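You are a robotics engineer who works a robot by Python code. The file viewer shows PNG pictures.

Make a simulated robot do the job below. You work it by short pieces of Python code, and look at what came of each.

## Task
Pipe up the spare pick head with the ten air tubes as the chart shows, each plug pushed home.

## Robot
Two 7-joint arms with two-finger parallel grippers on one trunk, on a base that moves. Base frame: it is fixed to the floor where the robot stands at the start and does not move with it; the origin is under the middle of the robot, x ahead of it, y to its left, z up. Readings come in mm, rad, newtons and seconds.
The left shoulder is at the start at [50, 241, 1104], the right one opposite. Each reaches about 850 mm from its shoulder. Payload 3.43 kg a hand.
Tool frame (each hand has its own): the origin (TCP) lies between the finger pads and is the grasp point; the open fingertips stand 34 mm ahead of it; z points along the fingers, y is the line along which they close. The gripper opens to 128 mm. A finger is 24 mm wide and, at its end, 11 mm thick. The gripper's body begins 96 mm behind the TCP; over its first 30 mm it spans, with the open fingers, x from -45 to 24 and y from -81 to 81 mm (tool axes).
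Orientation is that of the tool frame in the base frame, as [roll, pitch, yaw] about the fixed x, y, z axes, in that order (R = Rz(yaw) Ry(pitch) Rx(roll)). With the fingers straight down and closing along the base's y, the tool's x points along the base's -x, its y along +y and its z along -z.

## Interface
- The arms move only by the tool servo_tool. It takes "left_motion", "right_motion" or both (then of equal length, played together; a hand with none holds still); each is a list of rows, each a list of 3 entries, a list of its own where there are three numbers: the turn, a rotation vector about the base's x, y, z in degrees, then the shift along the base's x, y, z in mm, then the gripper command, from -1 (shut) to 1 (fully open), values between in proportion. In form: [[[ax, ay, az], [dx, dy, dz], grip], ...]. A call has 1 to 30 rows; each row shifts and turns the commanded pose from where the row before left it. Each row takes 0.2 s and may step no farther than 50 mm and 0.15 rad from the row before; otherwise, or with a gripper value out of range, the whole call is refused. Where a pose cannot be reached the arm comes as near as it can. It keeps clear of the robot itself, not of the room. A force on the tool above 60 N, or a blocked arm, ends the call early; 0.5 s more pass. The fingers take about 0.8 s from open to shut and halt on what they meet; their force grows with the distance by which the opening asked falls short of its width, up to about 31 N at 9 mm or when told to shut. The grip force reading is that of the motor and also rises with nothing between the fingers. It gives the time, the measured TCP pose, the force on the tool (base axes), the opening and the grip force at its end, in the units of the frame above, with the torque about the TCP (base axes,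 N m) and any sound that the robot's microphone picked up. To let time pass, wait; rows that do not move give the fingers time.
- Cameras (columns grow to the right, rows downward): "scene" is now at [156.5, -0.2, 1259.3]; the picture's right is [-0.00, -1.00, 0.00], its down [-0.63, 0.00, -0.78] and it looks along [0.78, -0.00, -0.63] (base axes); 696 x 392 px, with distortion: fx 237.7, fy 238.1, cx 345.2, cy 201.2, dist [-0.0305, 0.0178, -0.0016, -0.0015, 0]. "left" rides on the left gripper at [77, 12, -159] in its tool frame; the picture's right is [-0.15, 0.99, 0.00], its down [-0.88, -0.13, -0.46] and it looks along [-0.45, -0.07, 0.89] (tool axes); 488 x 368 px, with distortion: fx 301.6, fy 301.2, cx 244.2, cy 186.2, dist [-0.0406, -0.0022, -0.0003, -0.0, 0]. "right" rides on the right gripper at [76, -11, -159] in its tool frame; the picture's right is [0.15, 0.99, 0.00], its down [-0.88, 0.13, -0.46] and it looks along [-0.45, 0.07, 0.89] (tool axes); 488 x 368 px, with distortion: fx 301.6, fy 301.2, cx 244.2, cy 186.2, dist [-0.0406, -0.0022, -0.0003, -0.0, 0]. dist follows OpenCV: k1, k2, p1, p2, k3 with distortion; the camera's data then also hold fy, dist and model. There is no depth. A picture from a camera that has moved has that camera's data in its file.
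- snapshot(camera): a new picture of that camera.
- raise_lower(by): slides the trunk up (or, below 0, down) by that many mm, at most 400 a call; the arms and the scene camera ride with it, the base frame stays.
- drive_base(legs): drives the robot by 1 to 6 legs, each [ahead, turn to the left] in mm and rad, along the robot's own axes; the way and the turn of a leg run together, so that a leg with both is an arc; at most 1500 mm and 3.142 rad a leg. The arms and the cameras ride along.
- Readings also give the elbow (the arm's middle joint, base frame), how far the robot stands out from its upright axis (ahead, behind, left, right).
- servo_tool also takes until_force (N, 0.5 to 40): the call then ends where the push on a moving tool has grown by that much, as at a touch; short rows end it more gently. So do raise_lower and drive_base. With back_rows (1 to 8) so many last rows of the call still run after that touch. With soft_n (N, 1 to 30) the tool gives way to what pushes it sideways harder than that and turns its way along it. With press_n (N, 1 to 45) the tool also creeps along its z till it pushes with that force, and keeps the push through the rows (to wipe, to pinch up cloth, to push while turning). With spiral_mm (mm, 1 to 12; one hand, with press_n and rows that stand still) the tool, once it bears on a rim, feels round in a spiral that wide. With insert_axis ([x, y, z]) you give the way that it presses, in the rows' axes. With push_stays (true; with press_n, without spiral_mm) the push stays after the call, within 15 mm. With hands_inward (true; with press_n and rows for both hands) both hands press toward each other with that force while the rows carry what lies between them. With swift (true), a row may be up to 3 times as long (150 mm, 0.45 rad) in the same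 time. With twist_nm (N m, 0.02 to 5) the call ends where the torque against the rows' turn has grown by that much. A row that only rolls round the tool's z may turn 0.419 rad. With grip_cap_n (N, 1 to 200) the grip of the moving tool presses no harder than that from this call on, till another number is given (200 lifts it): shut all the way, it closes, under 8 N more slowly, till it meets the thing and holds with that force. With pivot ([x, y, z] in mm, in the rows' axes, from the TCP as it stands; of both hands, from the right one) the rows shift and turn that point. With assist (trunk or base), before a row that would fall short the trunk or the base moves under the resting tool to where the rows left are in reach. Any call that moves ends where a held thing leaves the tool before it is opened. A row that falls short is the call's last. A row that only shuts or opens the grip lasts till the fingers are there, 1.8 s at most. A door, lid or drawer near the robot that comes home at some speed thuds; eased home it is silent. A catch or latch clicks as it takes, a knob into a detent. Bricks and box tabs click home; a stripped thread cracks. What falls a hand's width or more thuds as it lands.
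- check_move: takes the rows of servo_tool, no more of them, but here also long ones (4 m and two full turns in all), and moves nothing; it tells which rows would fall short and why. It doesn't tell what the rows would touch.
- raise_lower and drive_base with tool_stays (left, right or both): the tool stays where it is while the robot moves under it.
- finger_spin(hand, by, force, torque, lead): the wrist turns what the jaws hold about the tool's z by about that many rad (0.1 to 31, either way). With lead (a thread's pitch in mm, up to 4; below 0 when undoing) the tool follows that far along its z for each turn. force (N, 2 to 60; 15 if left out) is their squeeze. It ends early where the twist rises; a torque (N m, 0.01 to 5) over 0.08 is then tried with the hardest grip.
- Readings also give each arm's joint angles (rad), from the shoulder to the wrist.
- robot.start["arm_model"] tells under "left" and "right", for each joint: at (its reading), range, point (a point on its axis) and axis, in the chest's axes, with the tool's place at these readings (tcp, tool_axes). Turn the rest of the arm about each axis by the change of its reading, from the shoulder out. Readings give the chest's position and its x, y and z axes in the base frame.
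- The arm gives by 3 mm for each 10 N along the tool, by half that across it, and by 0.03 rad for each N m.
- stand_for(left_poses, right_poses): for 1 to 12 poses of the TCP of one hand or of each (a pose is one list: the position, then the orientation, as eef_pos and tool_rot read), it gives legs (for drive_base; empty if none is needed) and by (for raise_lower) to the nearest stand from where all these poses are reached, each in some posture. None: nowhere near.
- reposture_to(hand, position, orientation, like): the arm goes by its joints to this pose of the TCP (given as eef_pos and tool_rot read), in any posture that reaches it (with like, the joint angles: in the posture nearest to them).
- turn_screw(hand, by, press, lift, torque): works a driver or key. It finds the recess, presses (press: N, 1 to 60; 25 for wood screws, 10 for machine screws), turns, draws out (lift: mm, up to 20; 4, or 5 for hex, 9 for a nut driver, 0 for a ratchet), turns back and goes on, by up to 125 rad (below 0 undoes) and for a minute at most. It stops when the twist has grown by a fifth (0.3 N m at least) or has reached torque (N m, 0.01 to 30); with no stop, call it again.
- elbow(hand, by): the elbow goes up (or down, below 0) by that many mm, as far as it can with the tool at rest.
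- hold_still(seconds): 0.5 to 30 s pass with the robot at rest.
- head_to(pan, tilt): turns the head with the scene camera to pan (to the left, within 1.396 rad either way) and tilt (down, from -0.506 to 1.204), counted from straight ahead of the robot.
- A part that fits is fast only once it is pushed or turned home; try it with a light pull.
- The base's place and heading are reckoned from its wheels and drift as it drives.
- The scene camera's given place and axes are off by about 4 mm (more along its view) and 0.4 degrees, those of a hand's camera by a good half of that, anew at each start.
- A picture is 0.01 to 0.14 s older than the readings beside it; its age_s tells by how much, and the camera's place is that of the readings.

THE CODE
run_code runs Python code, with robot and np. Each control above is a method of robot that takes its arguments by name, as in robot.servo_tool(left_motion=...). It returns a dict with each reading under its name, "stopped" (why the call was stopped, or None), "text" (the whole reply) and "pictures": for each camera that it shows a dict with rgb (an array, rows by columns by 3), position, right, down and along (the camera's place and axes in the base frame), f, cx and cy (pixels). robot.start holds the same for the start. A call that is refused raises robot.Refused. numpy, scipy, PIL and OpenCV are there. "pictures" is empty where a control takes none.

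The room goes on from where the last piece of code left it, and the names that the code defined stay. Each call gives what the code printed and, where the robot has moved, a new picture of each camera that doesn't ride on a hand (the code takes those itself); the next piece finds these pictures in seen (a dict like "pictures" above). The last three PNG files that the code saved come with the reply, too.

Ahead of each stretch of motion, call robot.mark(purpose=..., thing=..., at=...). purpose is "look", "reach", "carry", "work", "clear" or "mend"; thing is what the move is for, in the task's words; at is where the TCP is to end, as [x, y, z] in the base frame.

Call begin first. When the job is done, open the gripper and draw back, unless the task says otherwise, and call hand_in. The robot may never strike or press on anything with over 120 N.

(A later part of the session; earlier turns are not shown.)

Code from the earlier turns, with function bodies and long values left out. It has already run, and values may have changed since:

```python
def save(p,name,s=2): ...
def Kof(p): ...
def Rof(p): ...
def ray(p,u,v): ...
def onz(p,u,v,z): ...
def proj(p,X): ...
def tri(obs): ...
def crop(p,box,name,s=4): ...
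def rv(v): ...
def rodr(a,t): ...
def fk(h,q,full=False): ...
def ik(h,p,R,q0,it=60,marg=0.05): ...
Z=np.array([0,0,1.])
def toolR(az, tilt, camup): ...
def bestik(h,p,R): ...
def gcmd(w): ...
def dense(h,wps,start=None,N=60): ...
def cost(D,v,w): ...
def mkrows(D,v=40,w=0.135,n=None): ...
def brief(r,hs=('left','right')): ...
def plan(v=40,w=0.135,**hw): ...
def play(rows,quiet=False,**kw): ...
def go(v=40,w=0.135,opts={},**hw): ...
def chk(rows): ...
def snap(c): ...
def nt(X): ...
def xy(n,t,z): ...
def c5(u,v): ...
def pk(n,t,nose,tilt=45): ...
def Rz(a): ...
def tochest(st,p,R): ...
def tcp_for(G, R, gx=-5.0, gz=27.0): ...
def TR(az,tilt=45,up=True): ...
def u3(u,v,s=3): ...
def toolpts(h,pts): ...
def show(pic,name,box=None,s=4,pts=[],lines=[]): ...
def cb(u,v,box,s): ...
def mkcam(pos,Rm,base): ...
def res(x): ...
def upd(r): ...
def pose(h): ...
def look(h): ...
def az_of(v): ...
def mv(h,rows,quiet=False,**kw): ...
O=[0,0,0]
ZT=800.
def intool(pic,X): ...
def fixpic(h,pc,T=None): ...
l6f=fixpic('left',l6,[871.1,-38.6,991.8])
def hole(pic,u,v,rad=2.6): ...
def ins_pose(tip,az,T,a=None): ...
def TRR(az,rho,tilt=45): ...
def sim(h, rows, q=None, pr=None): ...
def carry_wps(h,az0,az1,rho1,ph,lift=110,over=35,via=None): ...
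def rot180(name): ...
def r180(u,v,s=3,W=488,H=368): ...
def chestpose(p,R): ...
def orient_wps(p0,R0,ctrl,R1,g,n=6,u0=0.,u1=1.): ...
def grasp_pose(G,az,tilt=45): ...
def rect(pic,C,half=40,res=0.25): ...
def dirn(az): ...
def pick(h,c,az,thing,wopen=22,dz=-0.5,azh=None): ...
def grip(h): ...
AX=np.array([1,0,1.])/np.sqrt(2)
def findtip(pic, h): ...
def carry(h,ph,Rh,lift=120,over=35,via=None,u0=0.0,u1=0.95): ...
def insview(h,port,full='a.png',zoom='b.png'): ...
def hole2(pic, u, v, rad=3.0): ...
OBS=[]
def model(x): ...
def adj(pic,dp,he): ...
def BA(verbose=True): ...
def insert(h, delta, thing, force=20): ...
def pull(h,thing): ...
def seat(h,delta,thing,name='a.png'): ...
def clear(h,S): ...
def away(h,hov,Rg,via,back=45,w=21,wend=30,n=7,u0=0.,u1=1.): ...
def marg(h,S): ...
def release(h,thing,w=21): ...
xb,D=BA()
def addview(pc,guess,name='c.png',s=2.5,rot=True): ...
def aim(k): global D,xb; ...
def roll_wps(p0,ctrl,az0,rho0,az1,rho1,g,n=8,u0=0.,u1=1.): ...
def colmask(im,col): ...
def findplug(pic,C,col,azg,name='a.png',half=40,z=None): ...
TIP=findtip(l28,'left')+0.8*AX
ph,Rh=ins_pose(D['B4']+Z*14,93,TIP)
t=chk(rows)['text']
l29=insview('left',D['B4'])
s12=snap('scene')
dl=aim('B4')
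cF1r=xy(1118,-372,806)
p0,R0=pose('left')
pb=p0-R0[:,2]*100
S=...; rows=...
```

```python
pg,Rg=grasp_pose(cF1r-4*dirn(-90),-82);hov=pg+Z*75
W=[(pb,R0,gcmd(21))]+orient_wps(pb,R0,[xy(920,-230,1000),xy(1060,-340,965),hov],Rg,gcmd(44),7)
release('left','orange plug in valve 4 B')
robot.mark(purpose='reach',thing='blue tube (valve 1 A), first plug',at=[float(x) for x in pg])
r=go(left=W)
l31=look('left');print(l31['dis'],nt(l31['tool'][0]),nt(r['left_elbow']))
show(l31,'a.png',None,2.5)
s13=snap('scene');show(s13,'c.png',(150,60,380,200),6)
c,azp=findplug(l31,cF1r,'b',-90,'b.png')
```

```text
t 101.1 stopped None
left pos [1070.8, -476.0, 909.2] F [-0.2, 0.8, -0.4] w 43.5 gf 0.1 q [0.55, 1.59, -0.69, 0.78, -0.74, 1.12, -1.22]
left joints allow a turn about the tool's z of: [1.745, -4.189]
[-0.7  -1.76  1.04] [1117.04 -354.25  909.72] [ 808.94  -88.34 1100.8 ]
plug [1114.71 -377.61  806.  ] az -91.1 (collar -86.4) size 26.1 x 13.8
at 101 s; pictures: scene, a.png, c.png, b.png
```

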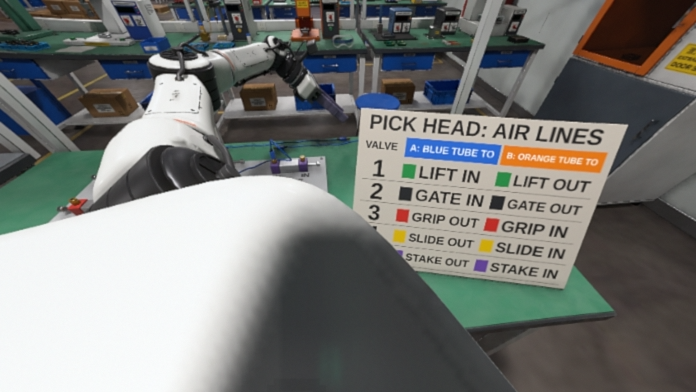

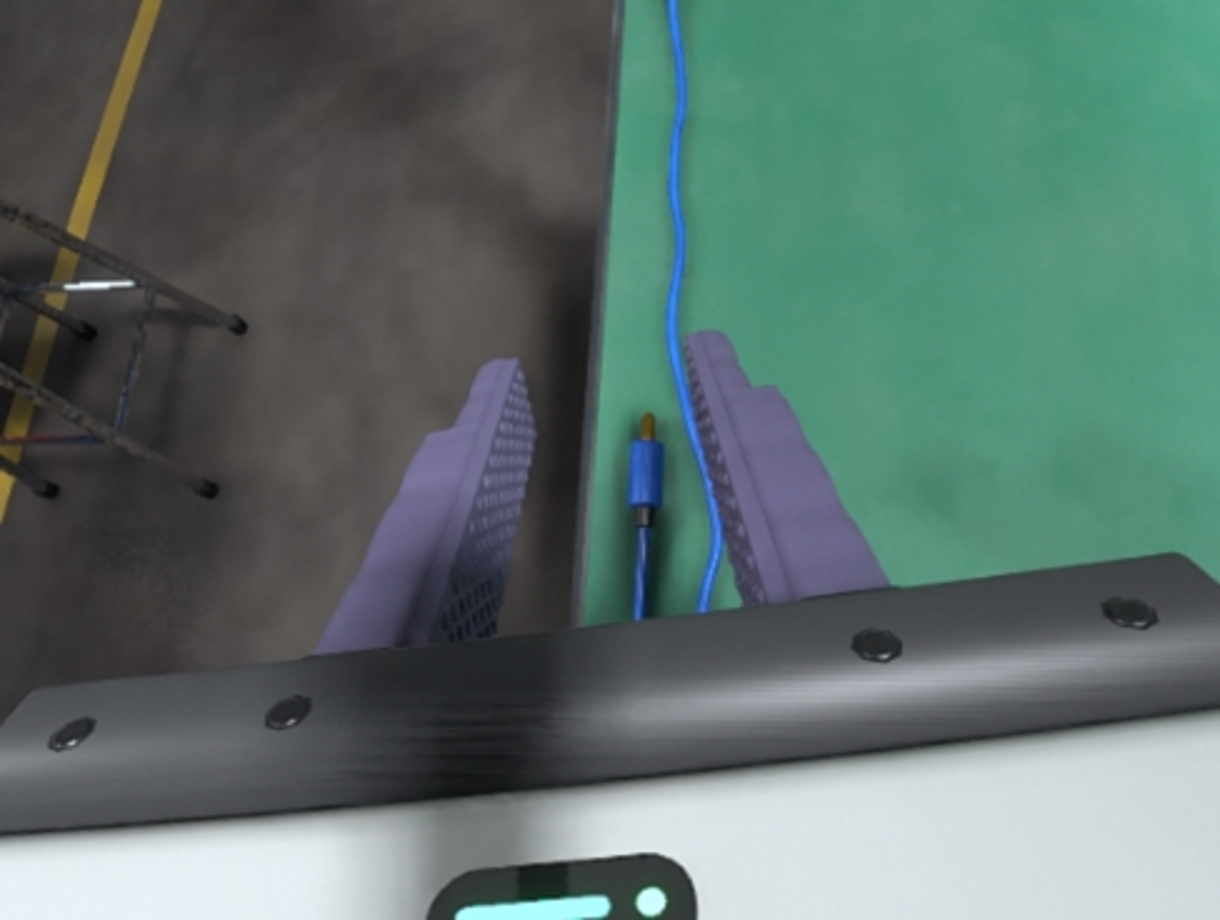

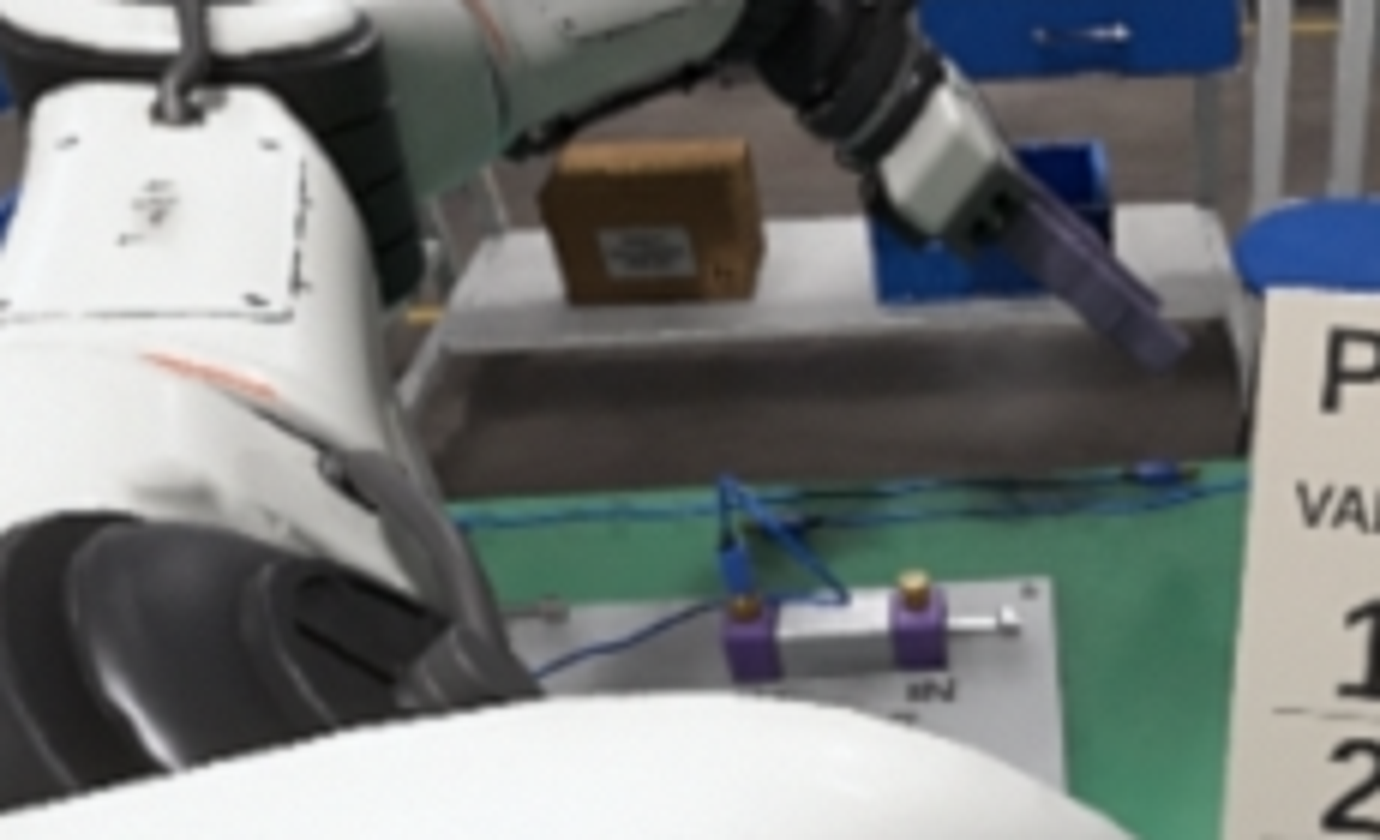

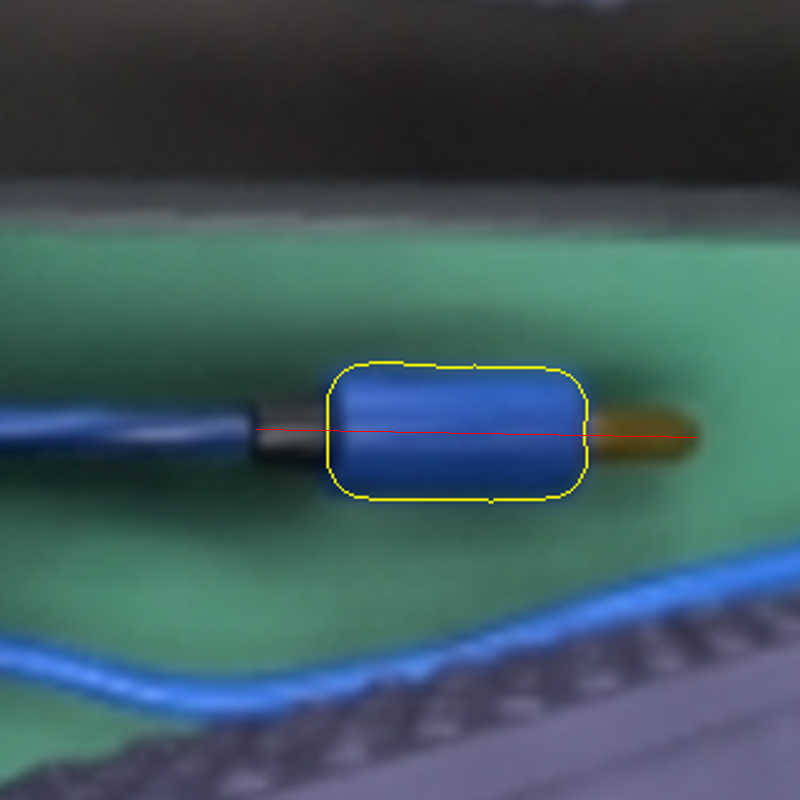

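```python
def pick(h,c,az,thing,wopen=22,dz=-0.8,azh=None,side=0.):
    G=c-4*dirn(az)+side*dirn(az+90);G[2]=ZT+6+dz
    p,R=grasp_pose(G,az if azh is None else azh);p0,R0=pose(h)
    W=[(p+Z*min(35,0.55*(p0[2]-p[2])),R,gcmd(wopen)),(p+Z*4,R,gcmd(wopen))]
    rows=plan(v=25,**{h:W});rows[h]+=[[O,[0,0,-2.5],gcmd(wopen)],[O,[0,0,-1.5],gcmd(wopen)]]
    t=robot.check_move(**{h+'_motion':rows[h]})['text']
    if 'every row is in reach' not in t: print(t);raise Exception('reach')
    robot.mark(purpose='reach',thing=thing,at=[float(x) for x in p])
    r=play(rows);pc=look(h);print('tcp',nt(pc['tool'][0]),'aim',nt(p));return pc
l32=pick('left',c,azp,'blue tube (valve 1 A), first plug',wopen=19,azh=-86,side=0.7)
show(l32,'a.png',(180,100,320,230),6)
```

```text
t 102.6 stopped None
left pos [1066.5, -478.8, 833.6] F [-0.9, 0.5, 0.5] w 18.3 gf 0.0 q [0.57, 1.39, -0.67, 0.54, -0.78, 1.19, -1.44]
left joints allow a turn about the tool's z of: [1.571, -4.363]
tcp [1113.92 -357.23  833.2 ] aim [1114.4  -358.11  832.  ]
at 103 s; pictures: scene, a.png
```

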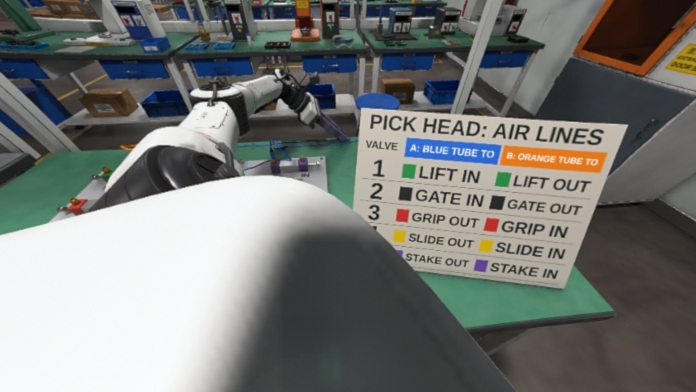

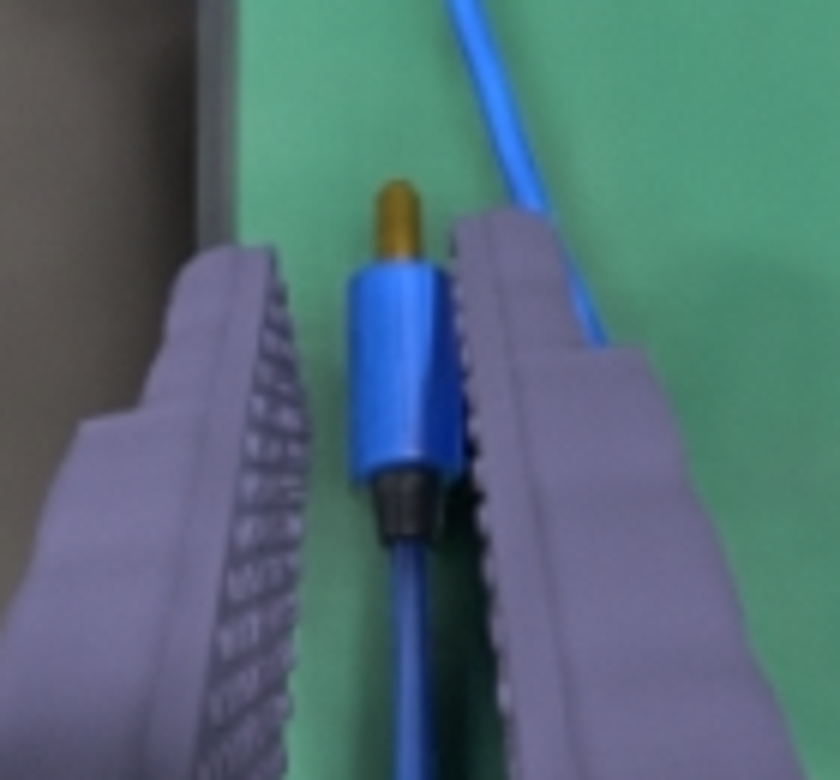

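```python
def grip(h,dz=0.):
    global TIP
    r=mv(h,[(O,[0,0,dz],-1)]);pc=look(h);print('tcp',nt(pc['tool'][0]));TIP=findtip(pc,h)+0.8*AX;TIP[1]=TY[h];return pc
TY={'left':0.15}
l33=grip('left',-1.0);show(l33,'b.png',(200,110,300,220),5)
ph,Rh=ins_pose(D['A1']+Z*14,90,TIP)
W=carry('left',ph,Rh,via=[xy(1075,-290,940),xy(1040,-130,1020),xy(980,60,1030),xy(880,85,1010)],over=40,u0=0.05)
rows=plan(left=W,v=35);t=chk(rows)['text'];S=sim('left',rows);print(S[::2],marg('left',S))
print([nt(w[0]).round().tolist() for w in W])
```

```text
t 103.1 stopped None
left pos [1066.5, -478.9, 833.8] F [0.4, -0.2, 0.1] w 11.4 gf 31.2 q [0.57, 1.39, -0.67, 0.54, -0.78, 1.19, -1.44]
left joints allow a turn about the tool's z of: [1.571, -4.363]
tcp [1113.94 -357.32  833.42]
tip in tool [12.7  -0.41 50.6 ] along 29.2
23 rows: every row is in reach
[[   0.55    1.44   -0.66    0.61   -0.76    1.18   -1.39    0.    815.9  -114.21 1065.34]
 [   0.39    1.72   -0.76    0.89   -0.54    1.12   -1.32    0.    804.65  -76.29 1137.43]
 [   0.37    1.94   -0.87    1.02   -0.48    1.17   -1.29    0.    783.21  -58.85 1197.54]
 [   0.33    2.08   -0.89    1.04   -0.53    1.29   -1.27    0.    764.31  -55.87 1236.61]
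 [   0.3     2.19   -0.95    1.03   -0.58    1.39   -1.31    0.    747.78  -55.42 1263.08]
 [   0.31    2.27   -1.06    1.07   -0.66    1.42   -1.37    0.    730.95  -51.15 1281.93]
 [   0.34    2.34   -1.18    1.12   -0.74    1.41   -1.44    0.    715.06  -45.12 1295.23]
 [   0.34    2.42   -1.31    1.23   -0.85    1.33   -1.46    0.    696.69  -42.54 1310.83]
 [   0.29    2.57   -1.41    1.52   -0.98    1.18   -1.35    4.11  664.76  -53.7  1341.11]
 [   0.29    2.57   -1.45    1.9    -1.21    1.09   -1.09  111.94  665.08  -54.33 1341.24]
 [   0.34    2.57   -1.43    2.17   -1.46    1.13   -0.74   93.82  660.9   -43.21 1337.56]
 [   0.32    2.55   -1.48    2.17   -1.59    1.1    -0.55    0.    666.9   -45.58 1335.16]] 0.0
[[1114.0, -357.0, 863.0], [1082.0, -307.0, 925.0], [1063.0, -242.0, 974.0], [1048.0, -166.0, 1012.0], [1029.0, -83.0, 1024.0], [1005.0, 8.0, 1029.0], [972.0, 66.0, 1029.0], [885.0, 85.0, 1012.0], [824.0, 66.0, 958.0], [824.0, 66.0, 918.0]]
at 103 s; pictures: scene, b.png
```

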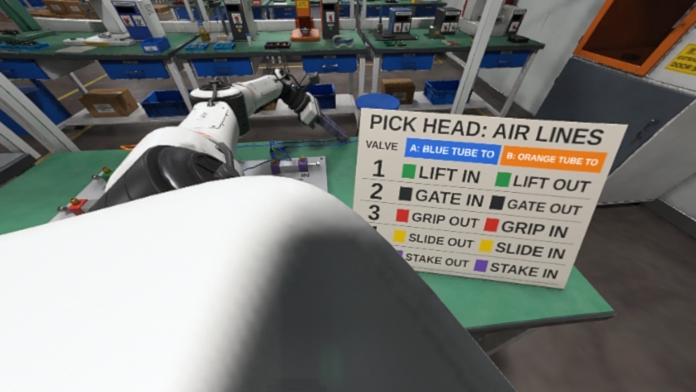

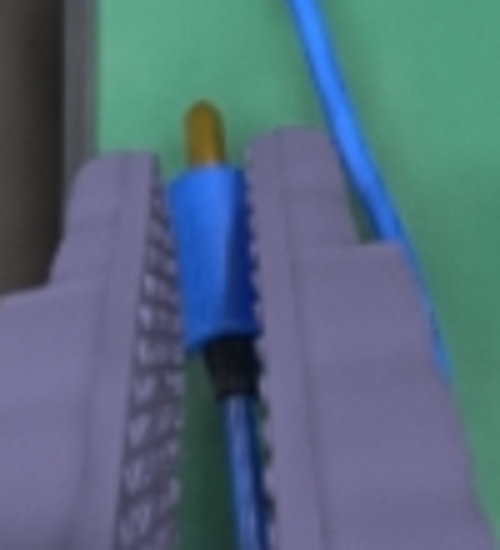

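```python
robot.mark(purpose='carry',thing='blue tube plug to valve 1 A',at=[float(x) for x in ph])
r=go(left=W[:5],v=35)
l34=look('left');show(l34,'a.png',None,2.5)
s14=snap('scene');show(s14,'c.png',(100,20,380,200),5)
```

```text
t 106.0 stopped None
left pos [1012.5, -196.9, 1023.7] F [0.5, -0.2, 0.5] w 11.4 gf 31.0 q [0.37, 2.26, -1.04, 1.07, -0.76, 1.46, -1.35]
left joints allow a turn about the tool's z of: [1.745, -5.061]
at 107 s; pictures: scene, a.png, c.png
```

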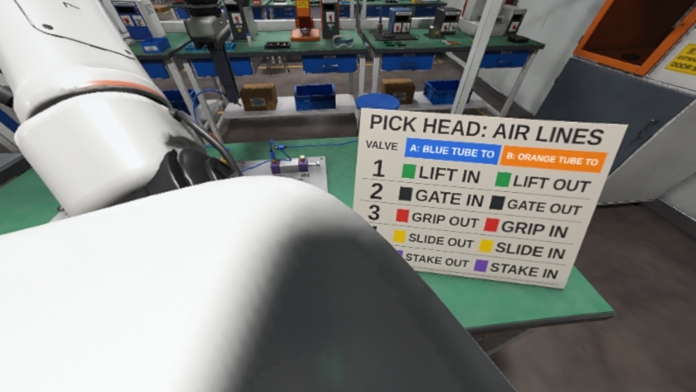

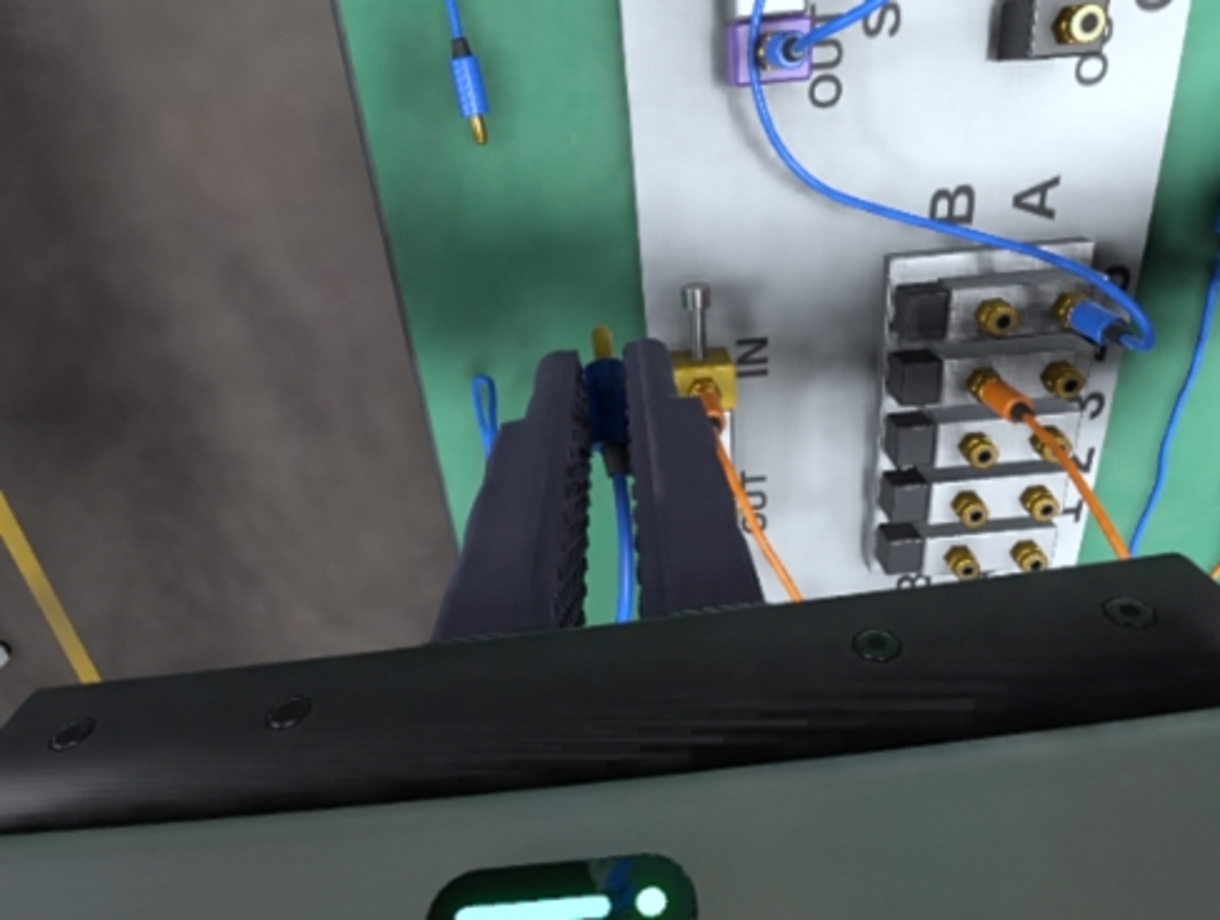

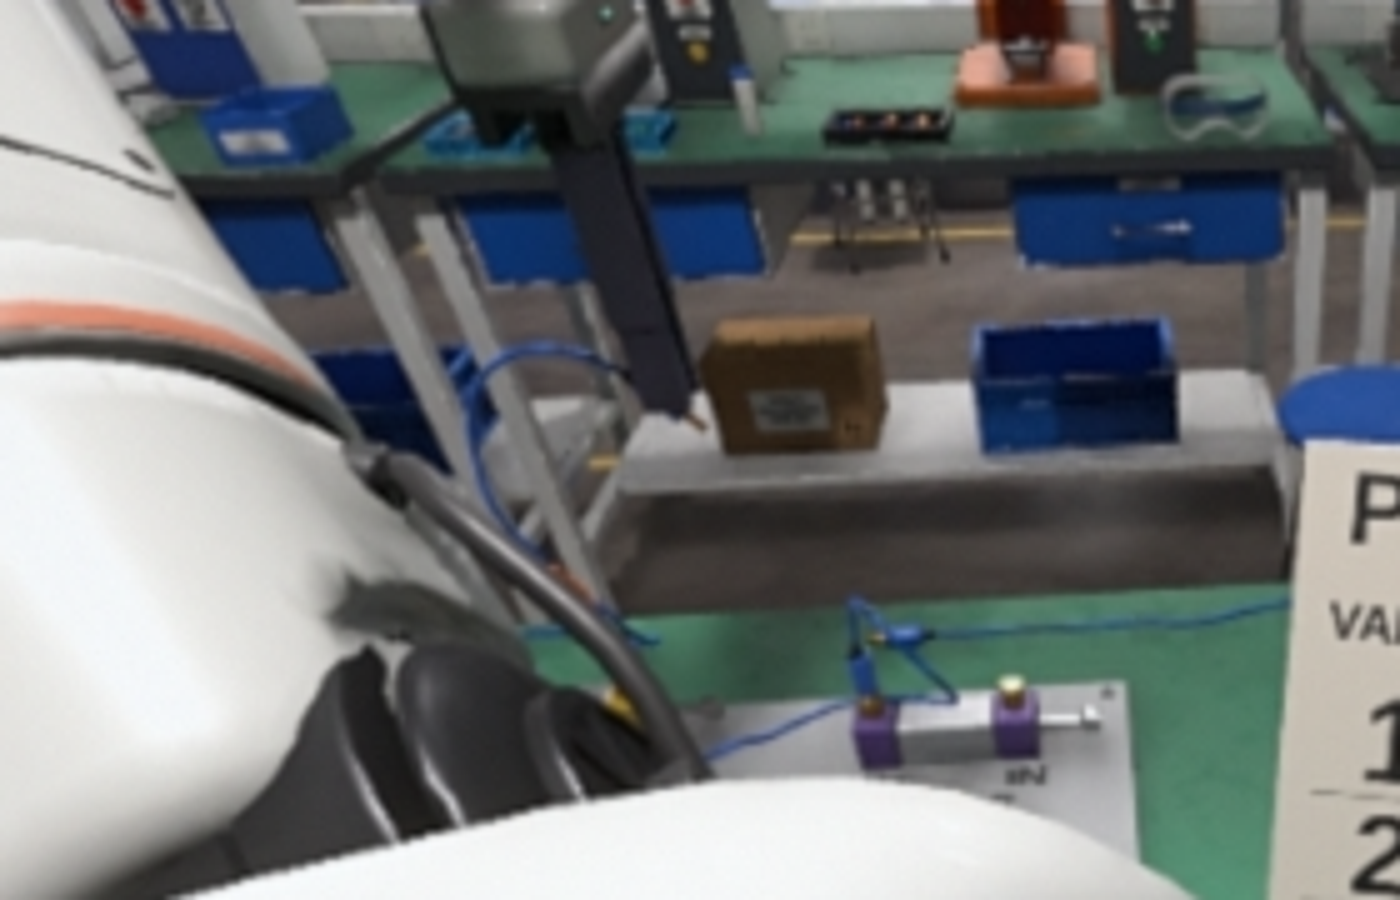

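```python
p0,R0=pose('left')
W=orient_wps(p0,R0,[xy(1000,30,1045),xy(940,85,1050),xy(850,80,1035),ph+Z*50],Rh,-1,7,0,0.8)+[(ph,Rh,-1)]
rows=plan(left=W,v=35);t=chk(rows)['text']
assert 'every row' in t
r=play(rows)
l35=insview('left',D['A1'])
```

```text
13 rows: left hand would fall short: row 10 (row 10: joint 2, 6 at its end (1 is at the shoulder); short by 12.0 mm and 0.0 rad; another posture of the arm reaches the last pose; with assist the robot looks for a place from which the rows are in reach)
Traceback (most recent call last):
  File "code64", line 5, in <module>
    assert 'every row' in t
           ^^^^^^^^^^^^^^^^
AssertionError
at 108 s; pictures: scene
```

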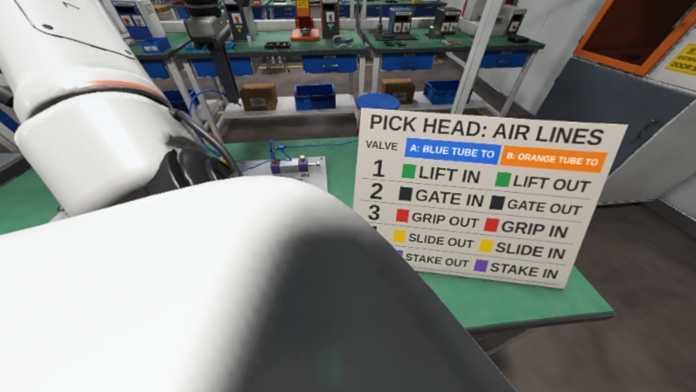

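```python
W=orient_wps(p0,R0,[xy(1000,30,1040),xy(945,80,1035),xy(860,72,1005),ph+Z*45],Rh,-1,7,0,0.8)+[(ph,Rh,-1)]
rows=plan(left=W,v=35);t=chk(rows)['text']
assert 'every row' in t
r=play(rows)
l35=insview('left',D['A1'])
```

```text
13 rows: every row is in reach
t 111.2 stopped None
left pos [824.5, -27.6, 917.2] F [0.4, 0.6, 0.5] w 11.4 gf 30.5 q [1.06, 2.51, -1.57, 2.17, -1.89, 1.71, -0.65]
left joints allow a turn about the tool's z of: [2.443, -3.665]
dis [ 0.63 -0.33  0.56] tip [822.6   91.54 872.01] port [824.06  92.67 858.53]
at 111 s; pictures: scene, a.png, b.png
```

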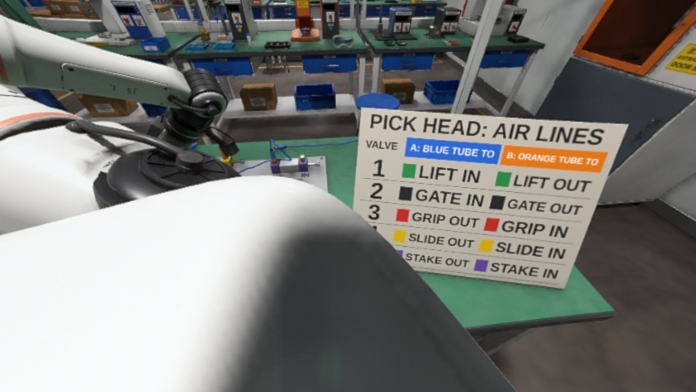

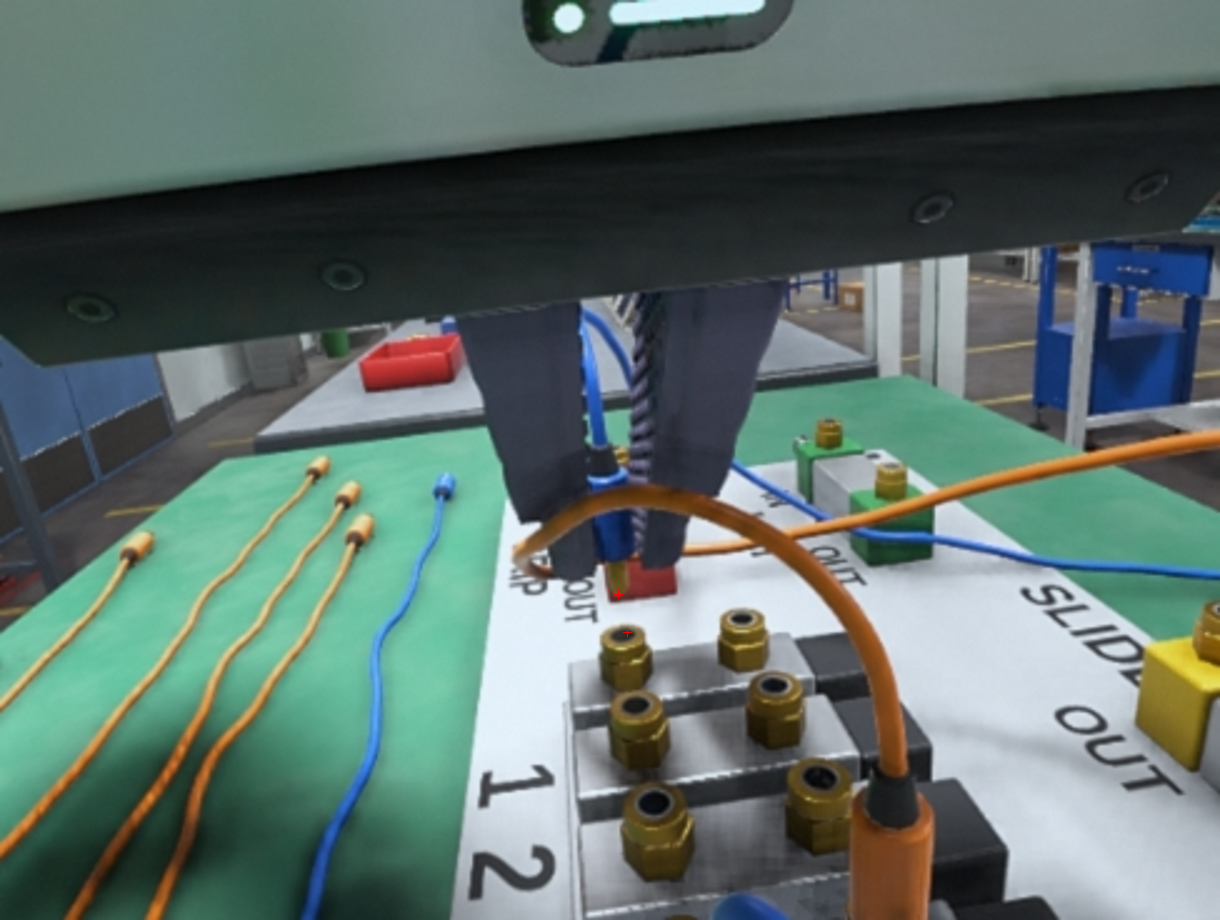

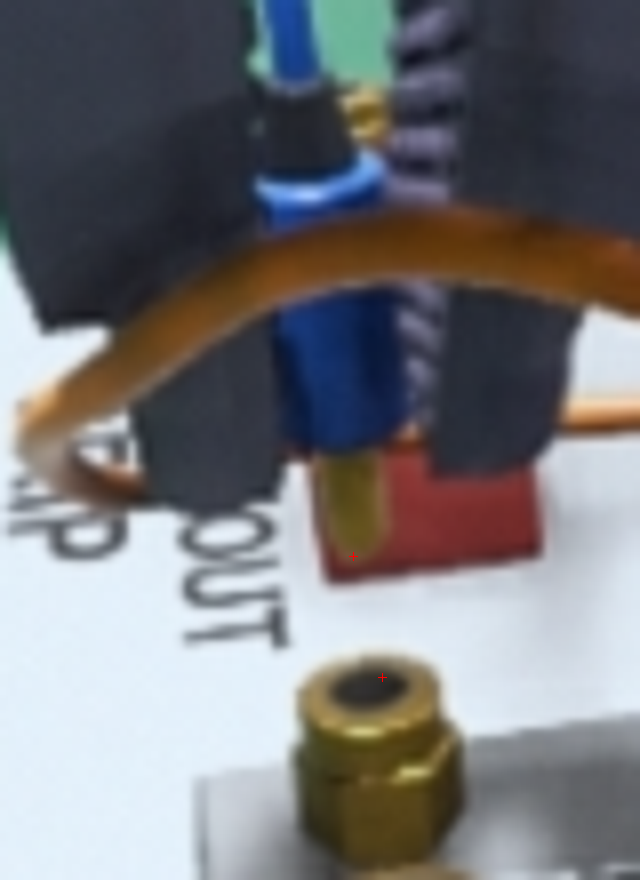

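```python
addview(l35,dict(A1=(624,637),A2=(637,705),A3=(654,802),B1=(742,618),B2=(774,685),B3=(819,777),liOUT=(890,467)))
dl=aim('A1')
assert np.linalg.norm(dl[:2])<5
l36=seat('left',dl,'blue plug in valve 1 A')
show(l36,'b.png',None,2.5);rot180('b.png')
```

```text
grid [840.51  24.71  -0.02  33.92  36.01 858.43 854.72  80.62] view [ 0.97 -0.29  0.13] [-0.09  0.04  0.03] px [0.23 0.11 0.04 0.07 0.28 0.04 0.13] hole - tip [  0.38   1.56 -13.68]
F [-0.4, 0.5, -0.6] None
t 120.8 stopped stopped in row 2 (left hand): it sank and bears again, or is held from two sides; the commanded pose is now the measured one
left pos [824.1, -28.2, 886.2] F [-2.4, -0.9, 2.2] w 11.4 gf 31.6 q [1.02, 2.4, -1.67, 2.15, -1.94, 1.68, -0.52]
left joints allow a turn about the tool's z of: [2.618, -3.665] | the left tool went since the first touch: [-0.3, -2.0, -7.7] | heard: snap | stopped in row 2 (left hand): it sank and bears again, or is held from two sides; the commanded pose is now the measured one
tip [821.72  95.   843.99] tilt [ 3.88 -0.39  0.99]
pull F [-3.3, 0.4, -4.4] rose -0.3 stopped in row 3 (left hand): the force on the tool changed by as much as was asked; the commanded pose now lies on the row's line, as far along as the tool got []
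at 122 s; pictures: scene, c.png, a.png, b.png
```

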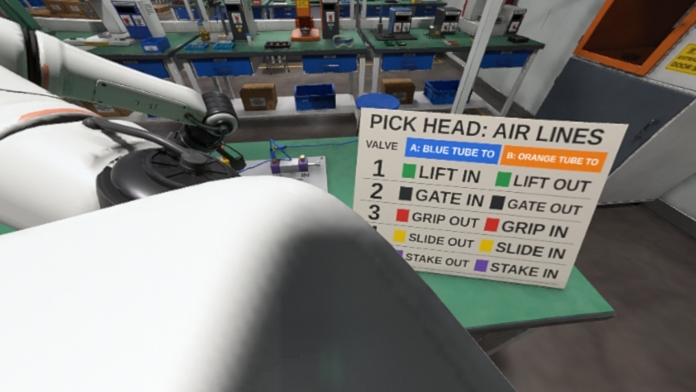

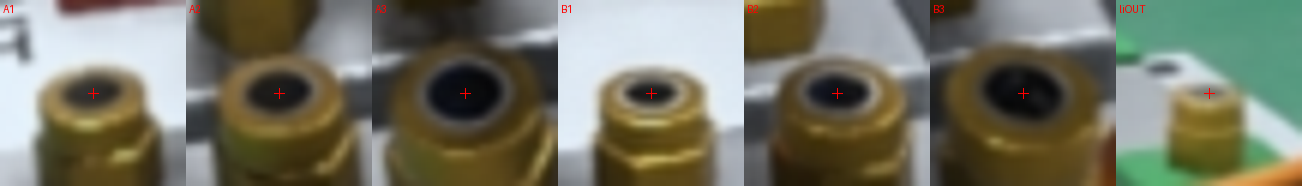

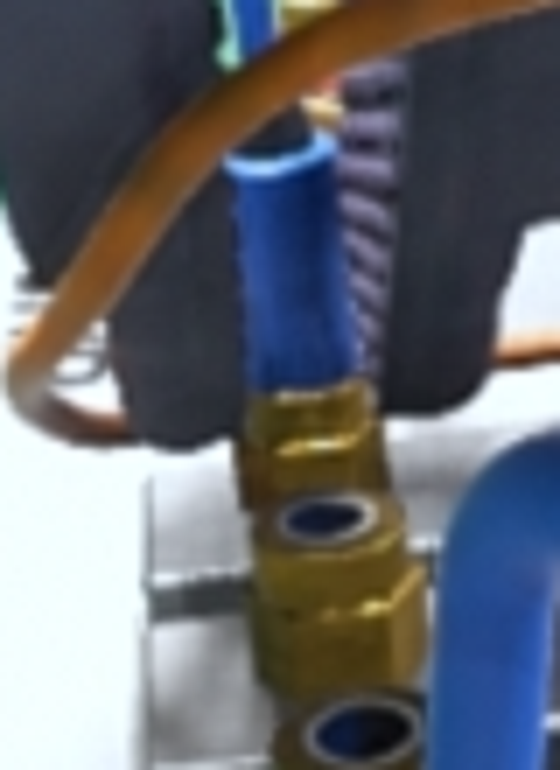

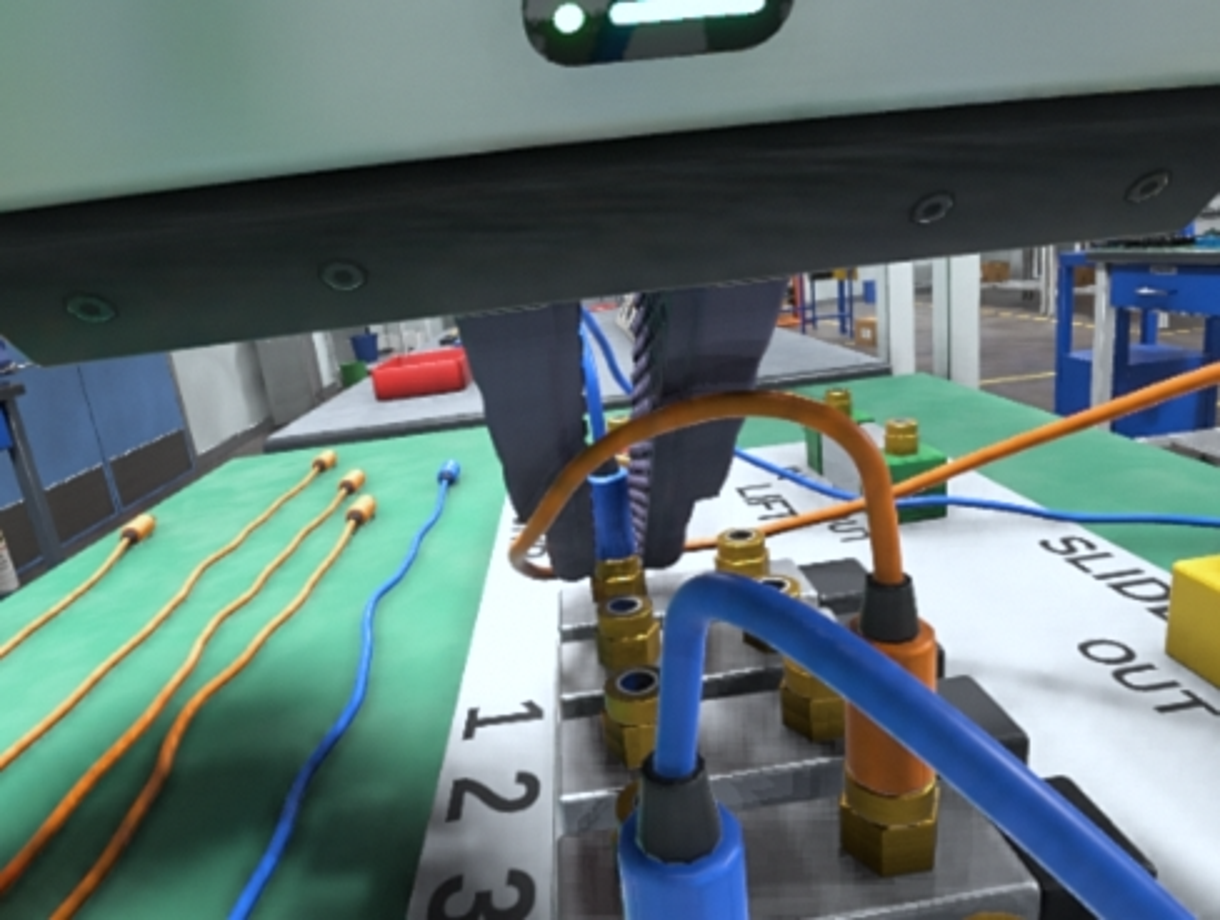

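```python
p0,R0=pose('left');pb=p0-R0[:,2]*70+Z*15
pg,Rg=grasp_pose(xy(1115,100,806),75);hov=pg+Z*95
W=[(pb,R0,gcmd(21))]+roll_wps(pb,[xy(850,0,1020),xy(960,40,1045),xy(1070,70,1000),hov],90,180,75,0,gcmd(50),10,u0=0.1)
rows=plan(left=W,w=0.14);t=chk(rows)['text'];S=sim('left',rows);print(S[-1],marg('left',S),clear('left',S))
assert 'every row' in t
release('left','blue plug in valve 1 A')
robot.mark(purpose='reach',thing='blue tube (valve 1 A), second plug',at=[float(x) for x in pg])
r=go(left=W,w=0.14)
l37=look('left');print(l37['dis'],nt(l37['tool'][0]),nt(r['left_elbow']))
show(l37,'a.png',None,2.5)
```

```text
26 rows: every row is in reach
[   1.15    1.87   -1.43    0.93   -2.1     1.47    1.67    0.    775.3   -16.81 1132.01] 0.0 219
t 129.2 stopped None
left pos [1115.6, -40.5, 927.6] F [-0.2, -0.1, -0.8] w 50.2 gf 0.1 q [0.86, 1.86, -1.34, 0.89, -1.92, 1.39, 1.7]
left joints allow a turn about the tool's z of: [4.712, -1.222]
[1.69 1.91 0.82] [1113.87   85.48  928.01] [ 778.78  -30.45 1153.  ]
at 129 s; pictures: scene, a.png
```

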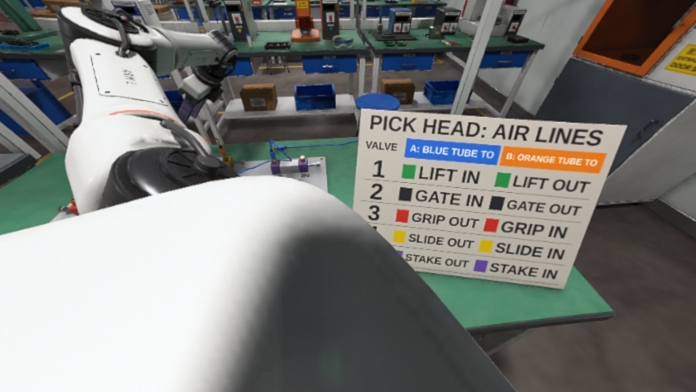

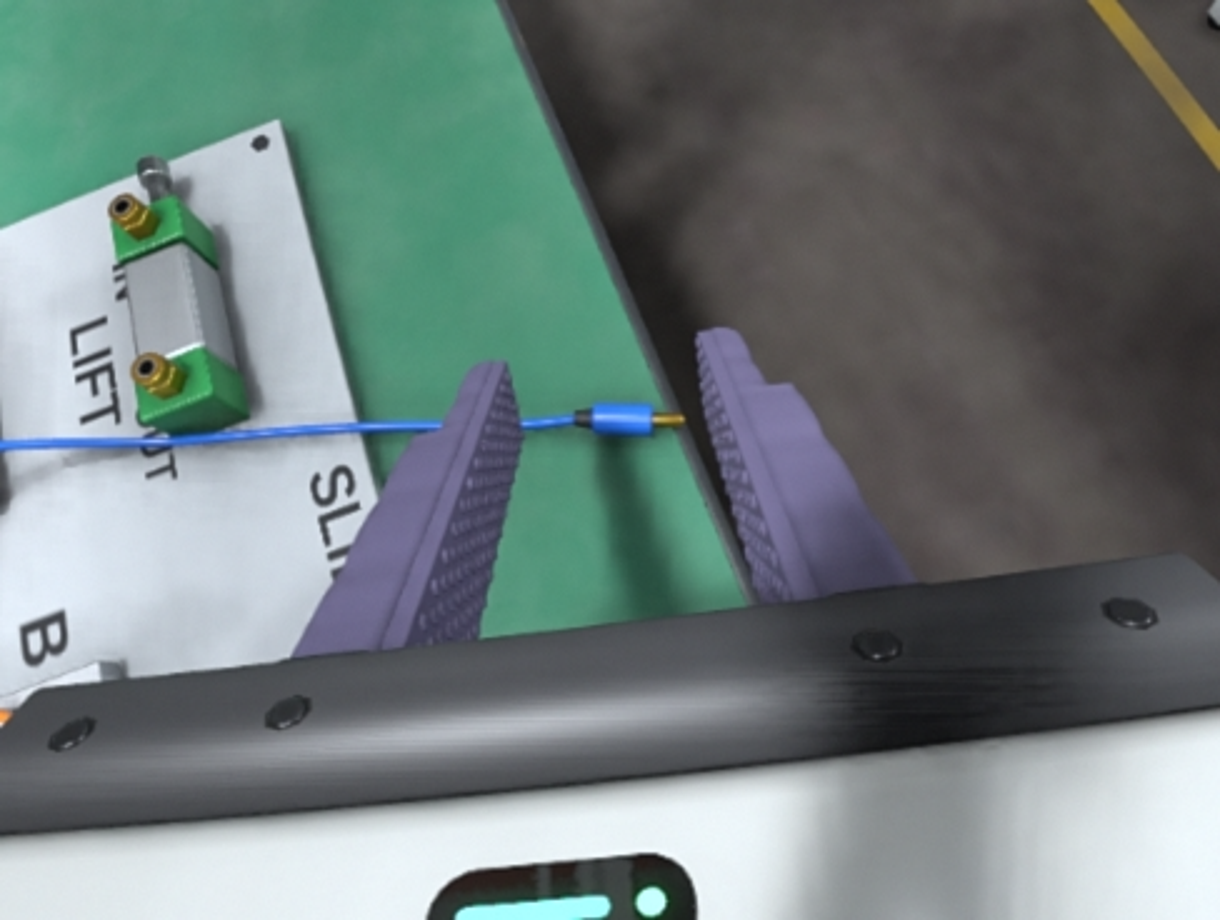

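```python
c,azp=findplug(l37,onz(l37,*u3(622,420,2.5),806),'b',-20,'b.png')
addview(l37,dict(liIN=(122,206),liOUT=(145,368)),rot=False);xb,D=BA(False);print(nt(D['liIN']),nt(D['liOUT']),xb[-6:])
pg,Rg=grasp_pose(c-4*dirn(azp),azp)
p0,R0=pose('left');hov=pg+Z*45
W=[((p0+hov)/2+Z*15,TRR((75+azp)/2,0),gcmd(40)),(hov,Rg,gcmd(32))]
rows=plan(left=W+[(pg-Z*2,Rg)]);t=chk(rows)['text'];S=sim('left',rows);print(S[-1],marg('left',S))
assert 'every row' in t
robot.mark(purpose='reach',thing='blue tube (valve 1 A), second plug',at=[float(x) for x in pg])
r=go(left=W)
l38=look('left');show(l38,'a.png',None,2)
c,azp=findplug(l38,c,'b',azp,'b.png')
```

```text
plug [1124.82  136.74  806.  ] az -24.6 (collar -22.1) size 26.7 x 15.6
[962.36 287.2  854.61] [960.91 206.8  854.61] [-0.3  -0.31  0.27  0.    0.    0.  ]
16 rows: every row is in reach
[   1.94    2.21   -1.71    0.46   -1.09    1.04   -1.18    0.    703.95   54.73 1039.64] 0.16
t 132.6 stopped None
left pos [1113.9, 20.0, 879.5] F [-0.2, 0.9, -0.5] w 32.6 gf 0.0 q [1.79, 2.25, -1.61, 0.59, -1.1, 1.06, -1.07]
left joints allow a turn about the tool's z of: [1.92, -4.189]
plug [1127.61  133.09  806.  ] az -25.5 (collar -19.5) size 27.3 x 14.5
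at 133 s; pictures: scene, c.png, a.png, b.png
```

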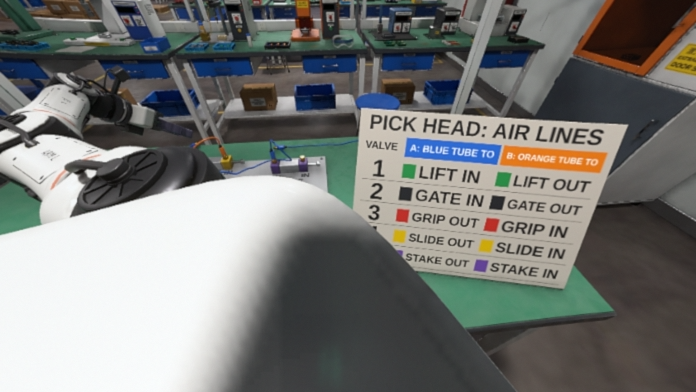

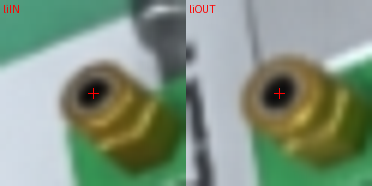

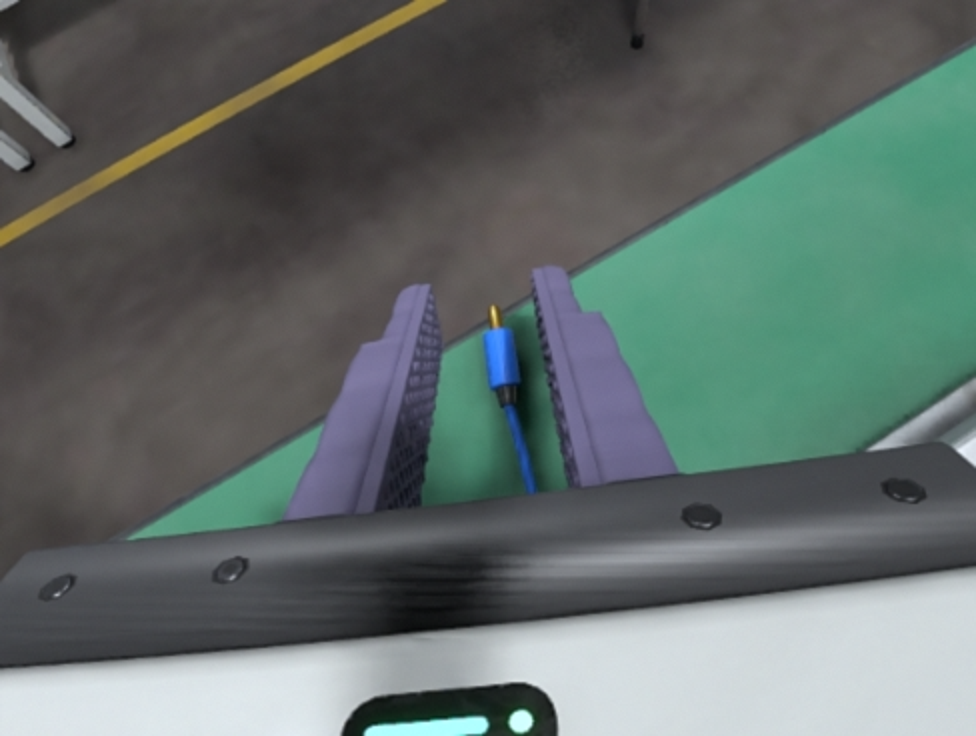

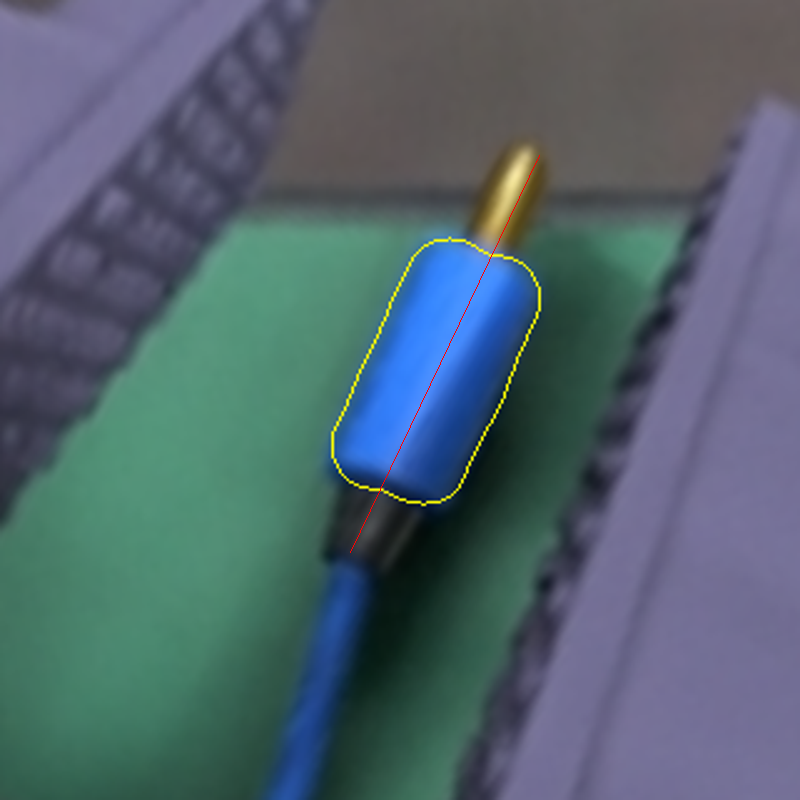

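```python
l39=pick('left',c-0.7*dirn(azp),azp,'blue tube (valve 1 A), second plug',azh=-23)
l40=grip('left');show(l40,'b.png',(200,110,300,220),6)
def rollcarry(h,az0,az1,rho1,ph,via,over=40,u0=0.,u1=0.95):
    p0,R0=pose(h);pb=p0+Z*30
    return [(pb,R0,-1)]+roll_wps(pb,list(via)+[ph+Z*over],az0,0,az1,rho1,-1,9,u0,u1)+[(ph,TRR(az1,rho1),-1)]
for az1,rho in ((30,-180),(50,-180),(70,-180),(50,180),(70,180),(90,180)):
    ph,Rh=ins_pose(D['liIN']+Z*14,az1,TIP)
    rows=plan(left=rollcarry('left',-23,az1,rho,ph,[xy(1070,190,950),xy(1000,245,980)]),w=0.14);print(az1,rho);chk(rows);S=sim('left',rows);print(S[-1],marg('left',S))
```

```text
t 133.7 stopped None
left pos [1117.8, 17.5, 832.8] F [0.3, 0.7, 2.2] w 21.8 gf 0.5 q [1.93, 2.24, -1.72, 0.55, -1.11, 1.0, -1.1]
left joints allow a turn about the tool's z of: [1.92, -4.189]
tcp [1109.51  141.27  832.61] aim [1109.05  141.19  832.  ]
t 134.5 stopped None
left pos [1117.3, 18.3, 832.9] F [-0.2, 1.3, 2.8] w 11.9 gf 30.9 q [1.93, 2.24, -1.72, 0.55, -1.11, 1.0, -1.1]
left joints allow a turn about the tool's z of: [1.92, -4.189]
tcp [1108.91  142.23  832.35]
tip in tool [12.56 -0.37 50.46] along 29.0
30 -180
31 rows: every row is in reach
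[   0.8     2.57   -2.21    1.53    0.17    0.04    2.41   38.51  617.23   58.22 1268.74] 0.0
50 -180
33 rows: every row is in reach
[   0.37    2.36   -2.18    1.58    0.26   -0.07    3.      0.    697.22  -21.02 1293.09] 0.0
70 -180
35 rows: every row is in reach
[  -0.58    2.07   -1.9     1.47    1.15    0.29    3.      0.    799.69 -145.94 1215.09] 0.0
50 180
20 rows: every row is in reach
[   0.74    2.54   -2.07    1.58   -1.93    0.36   -1.44    0.    630.18   45.86 1277.28] 0.0
70 180
20 rows: every row is in reach
[   0.9     2.46   -1.9     1.47   -1.85    0.85   -1.38    0.    644.99   62.46 1240.34] 0.01
90 180
19 rows: every row is in reach
[   0.83    2.25   -1.86    1.19   -1.6     1.09   -1.28    0.    702.24   34.16 1219.17] 0.09
at 135 s; pictures: scene, b.png
```

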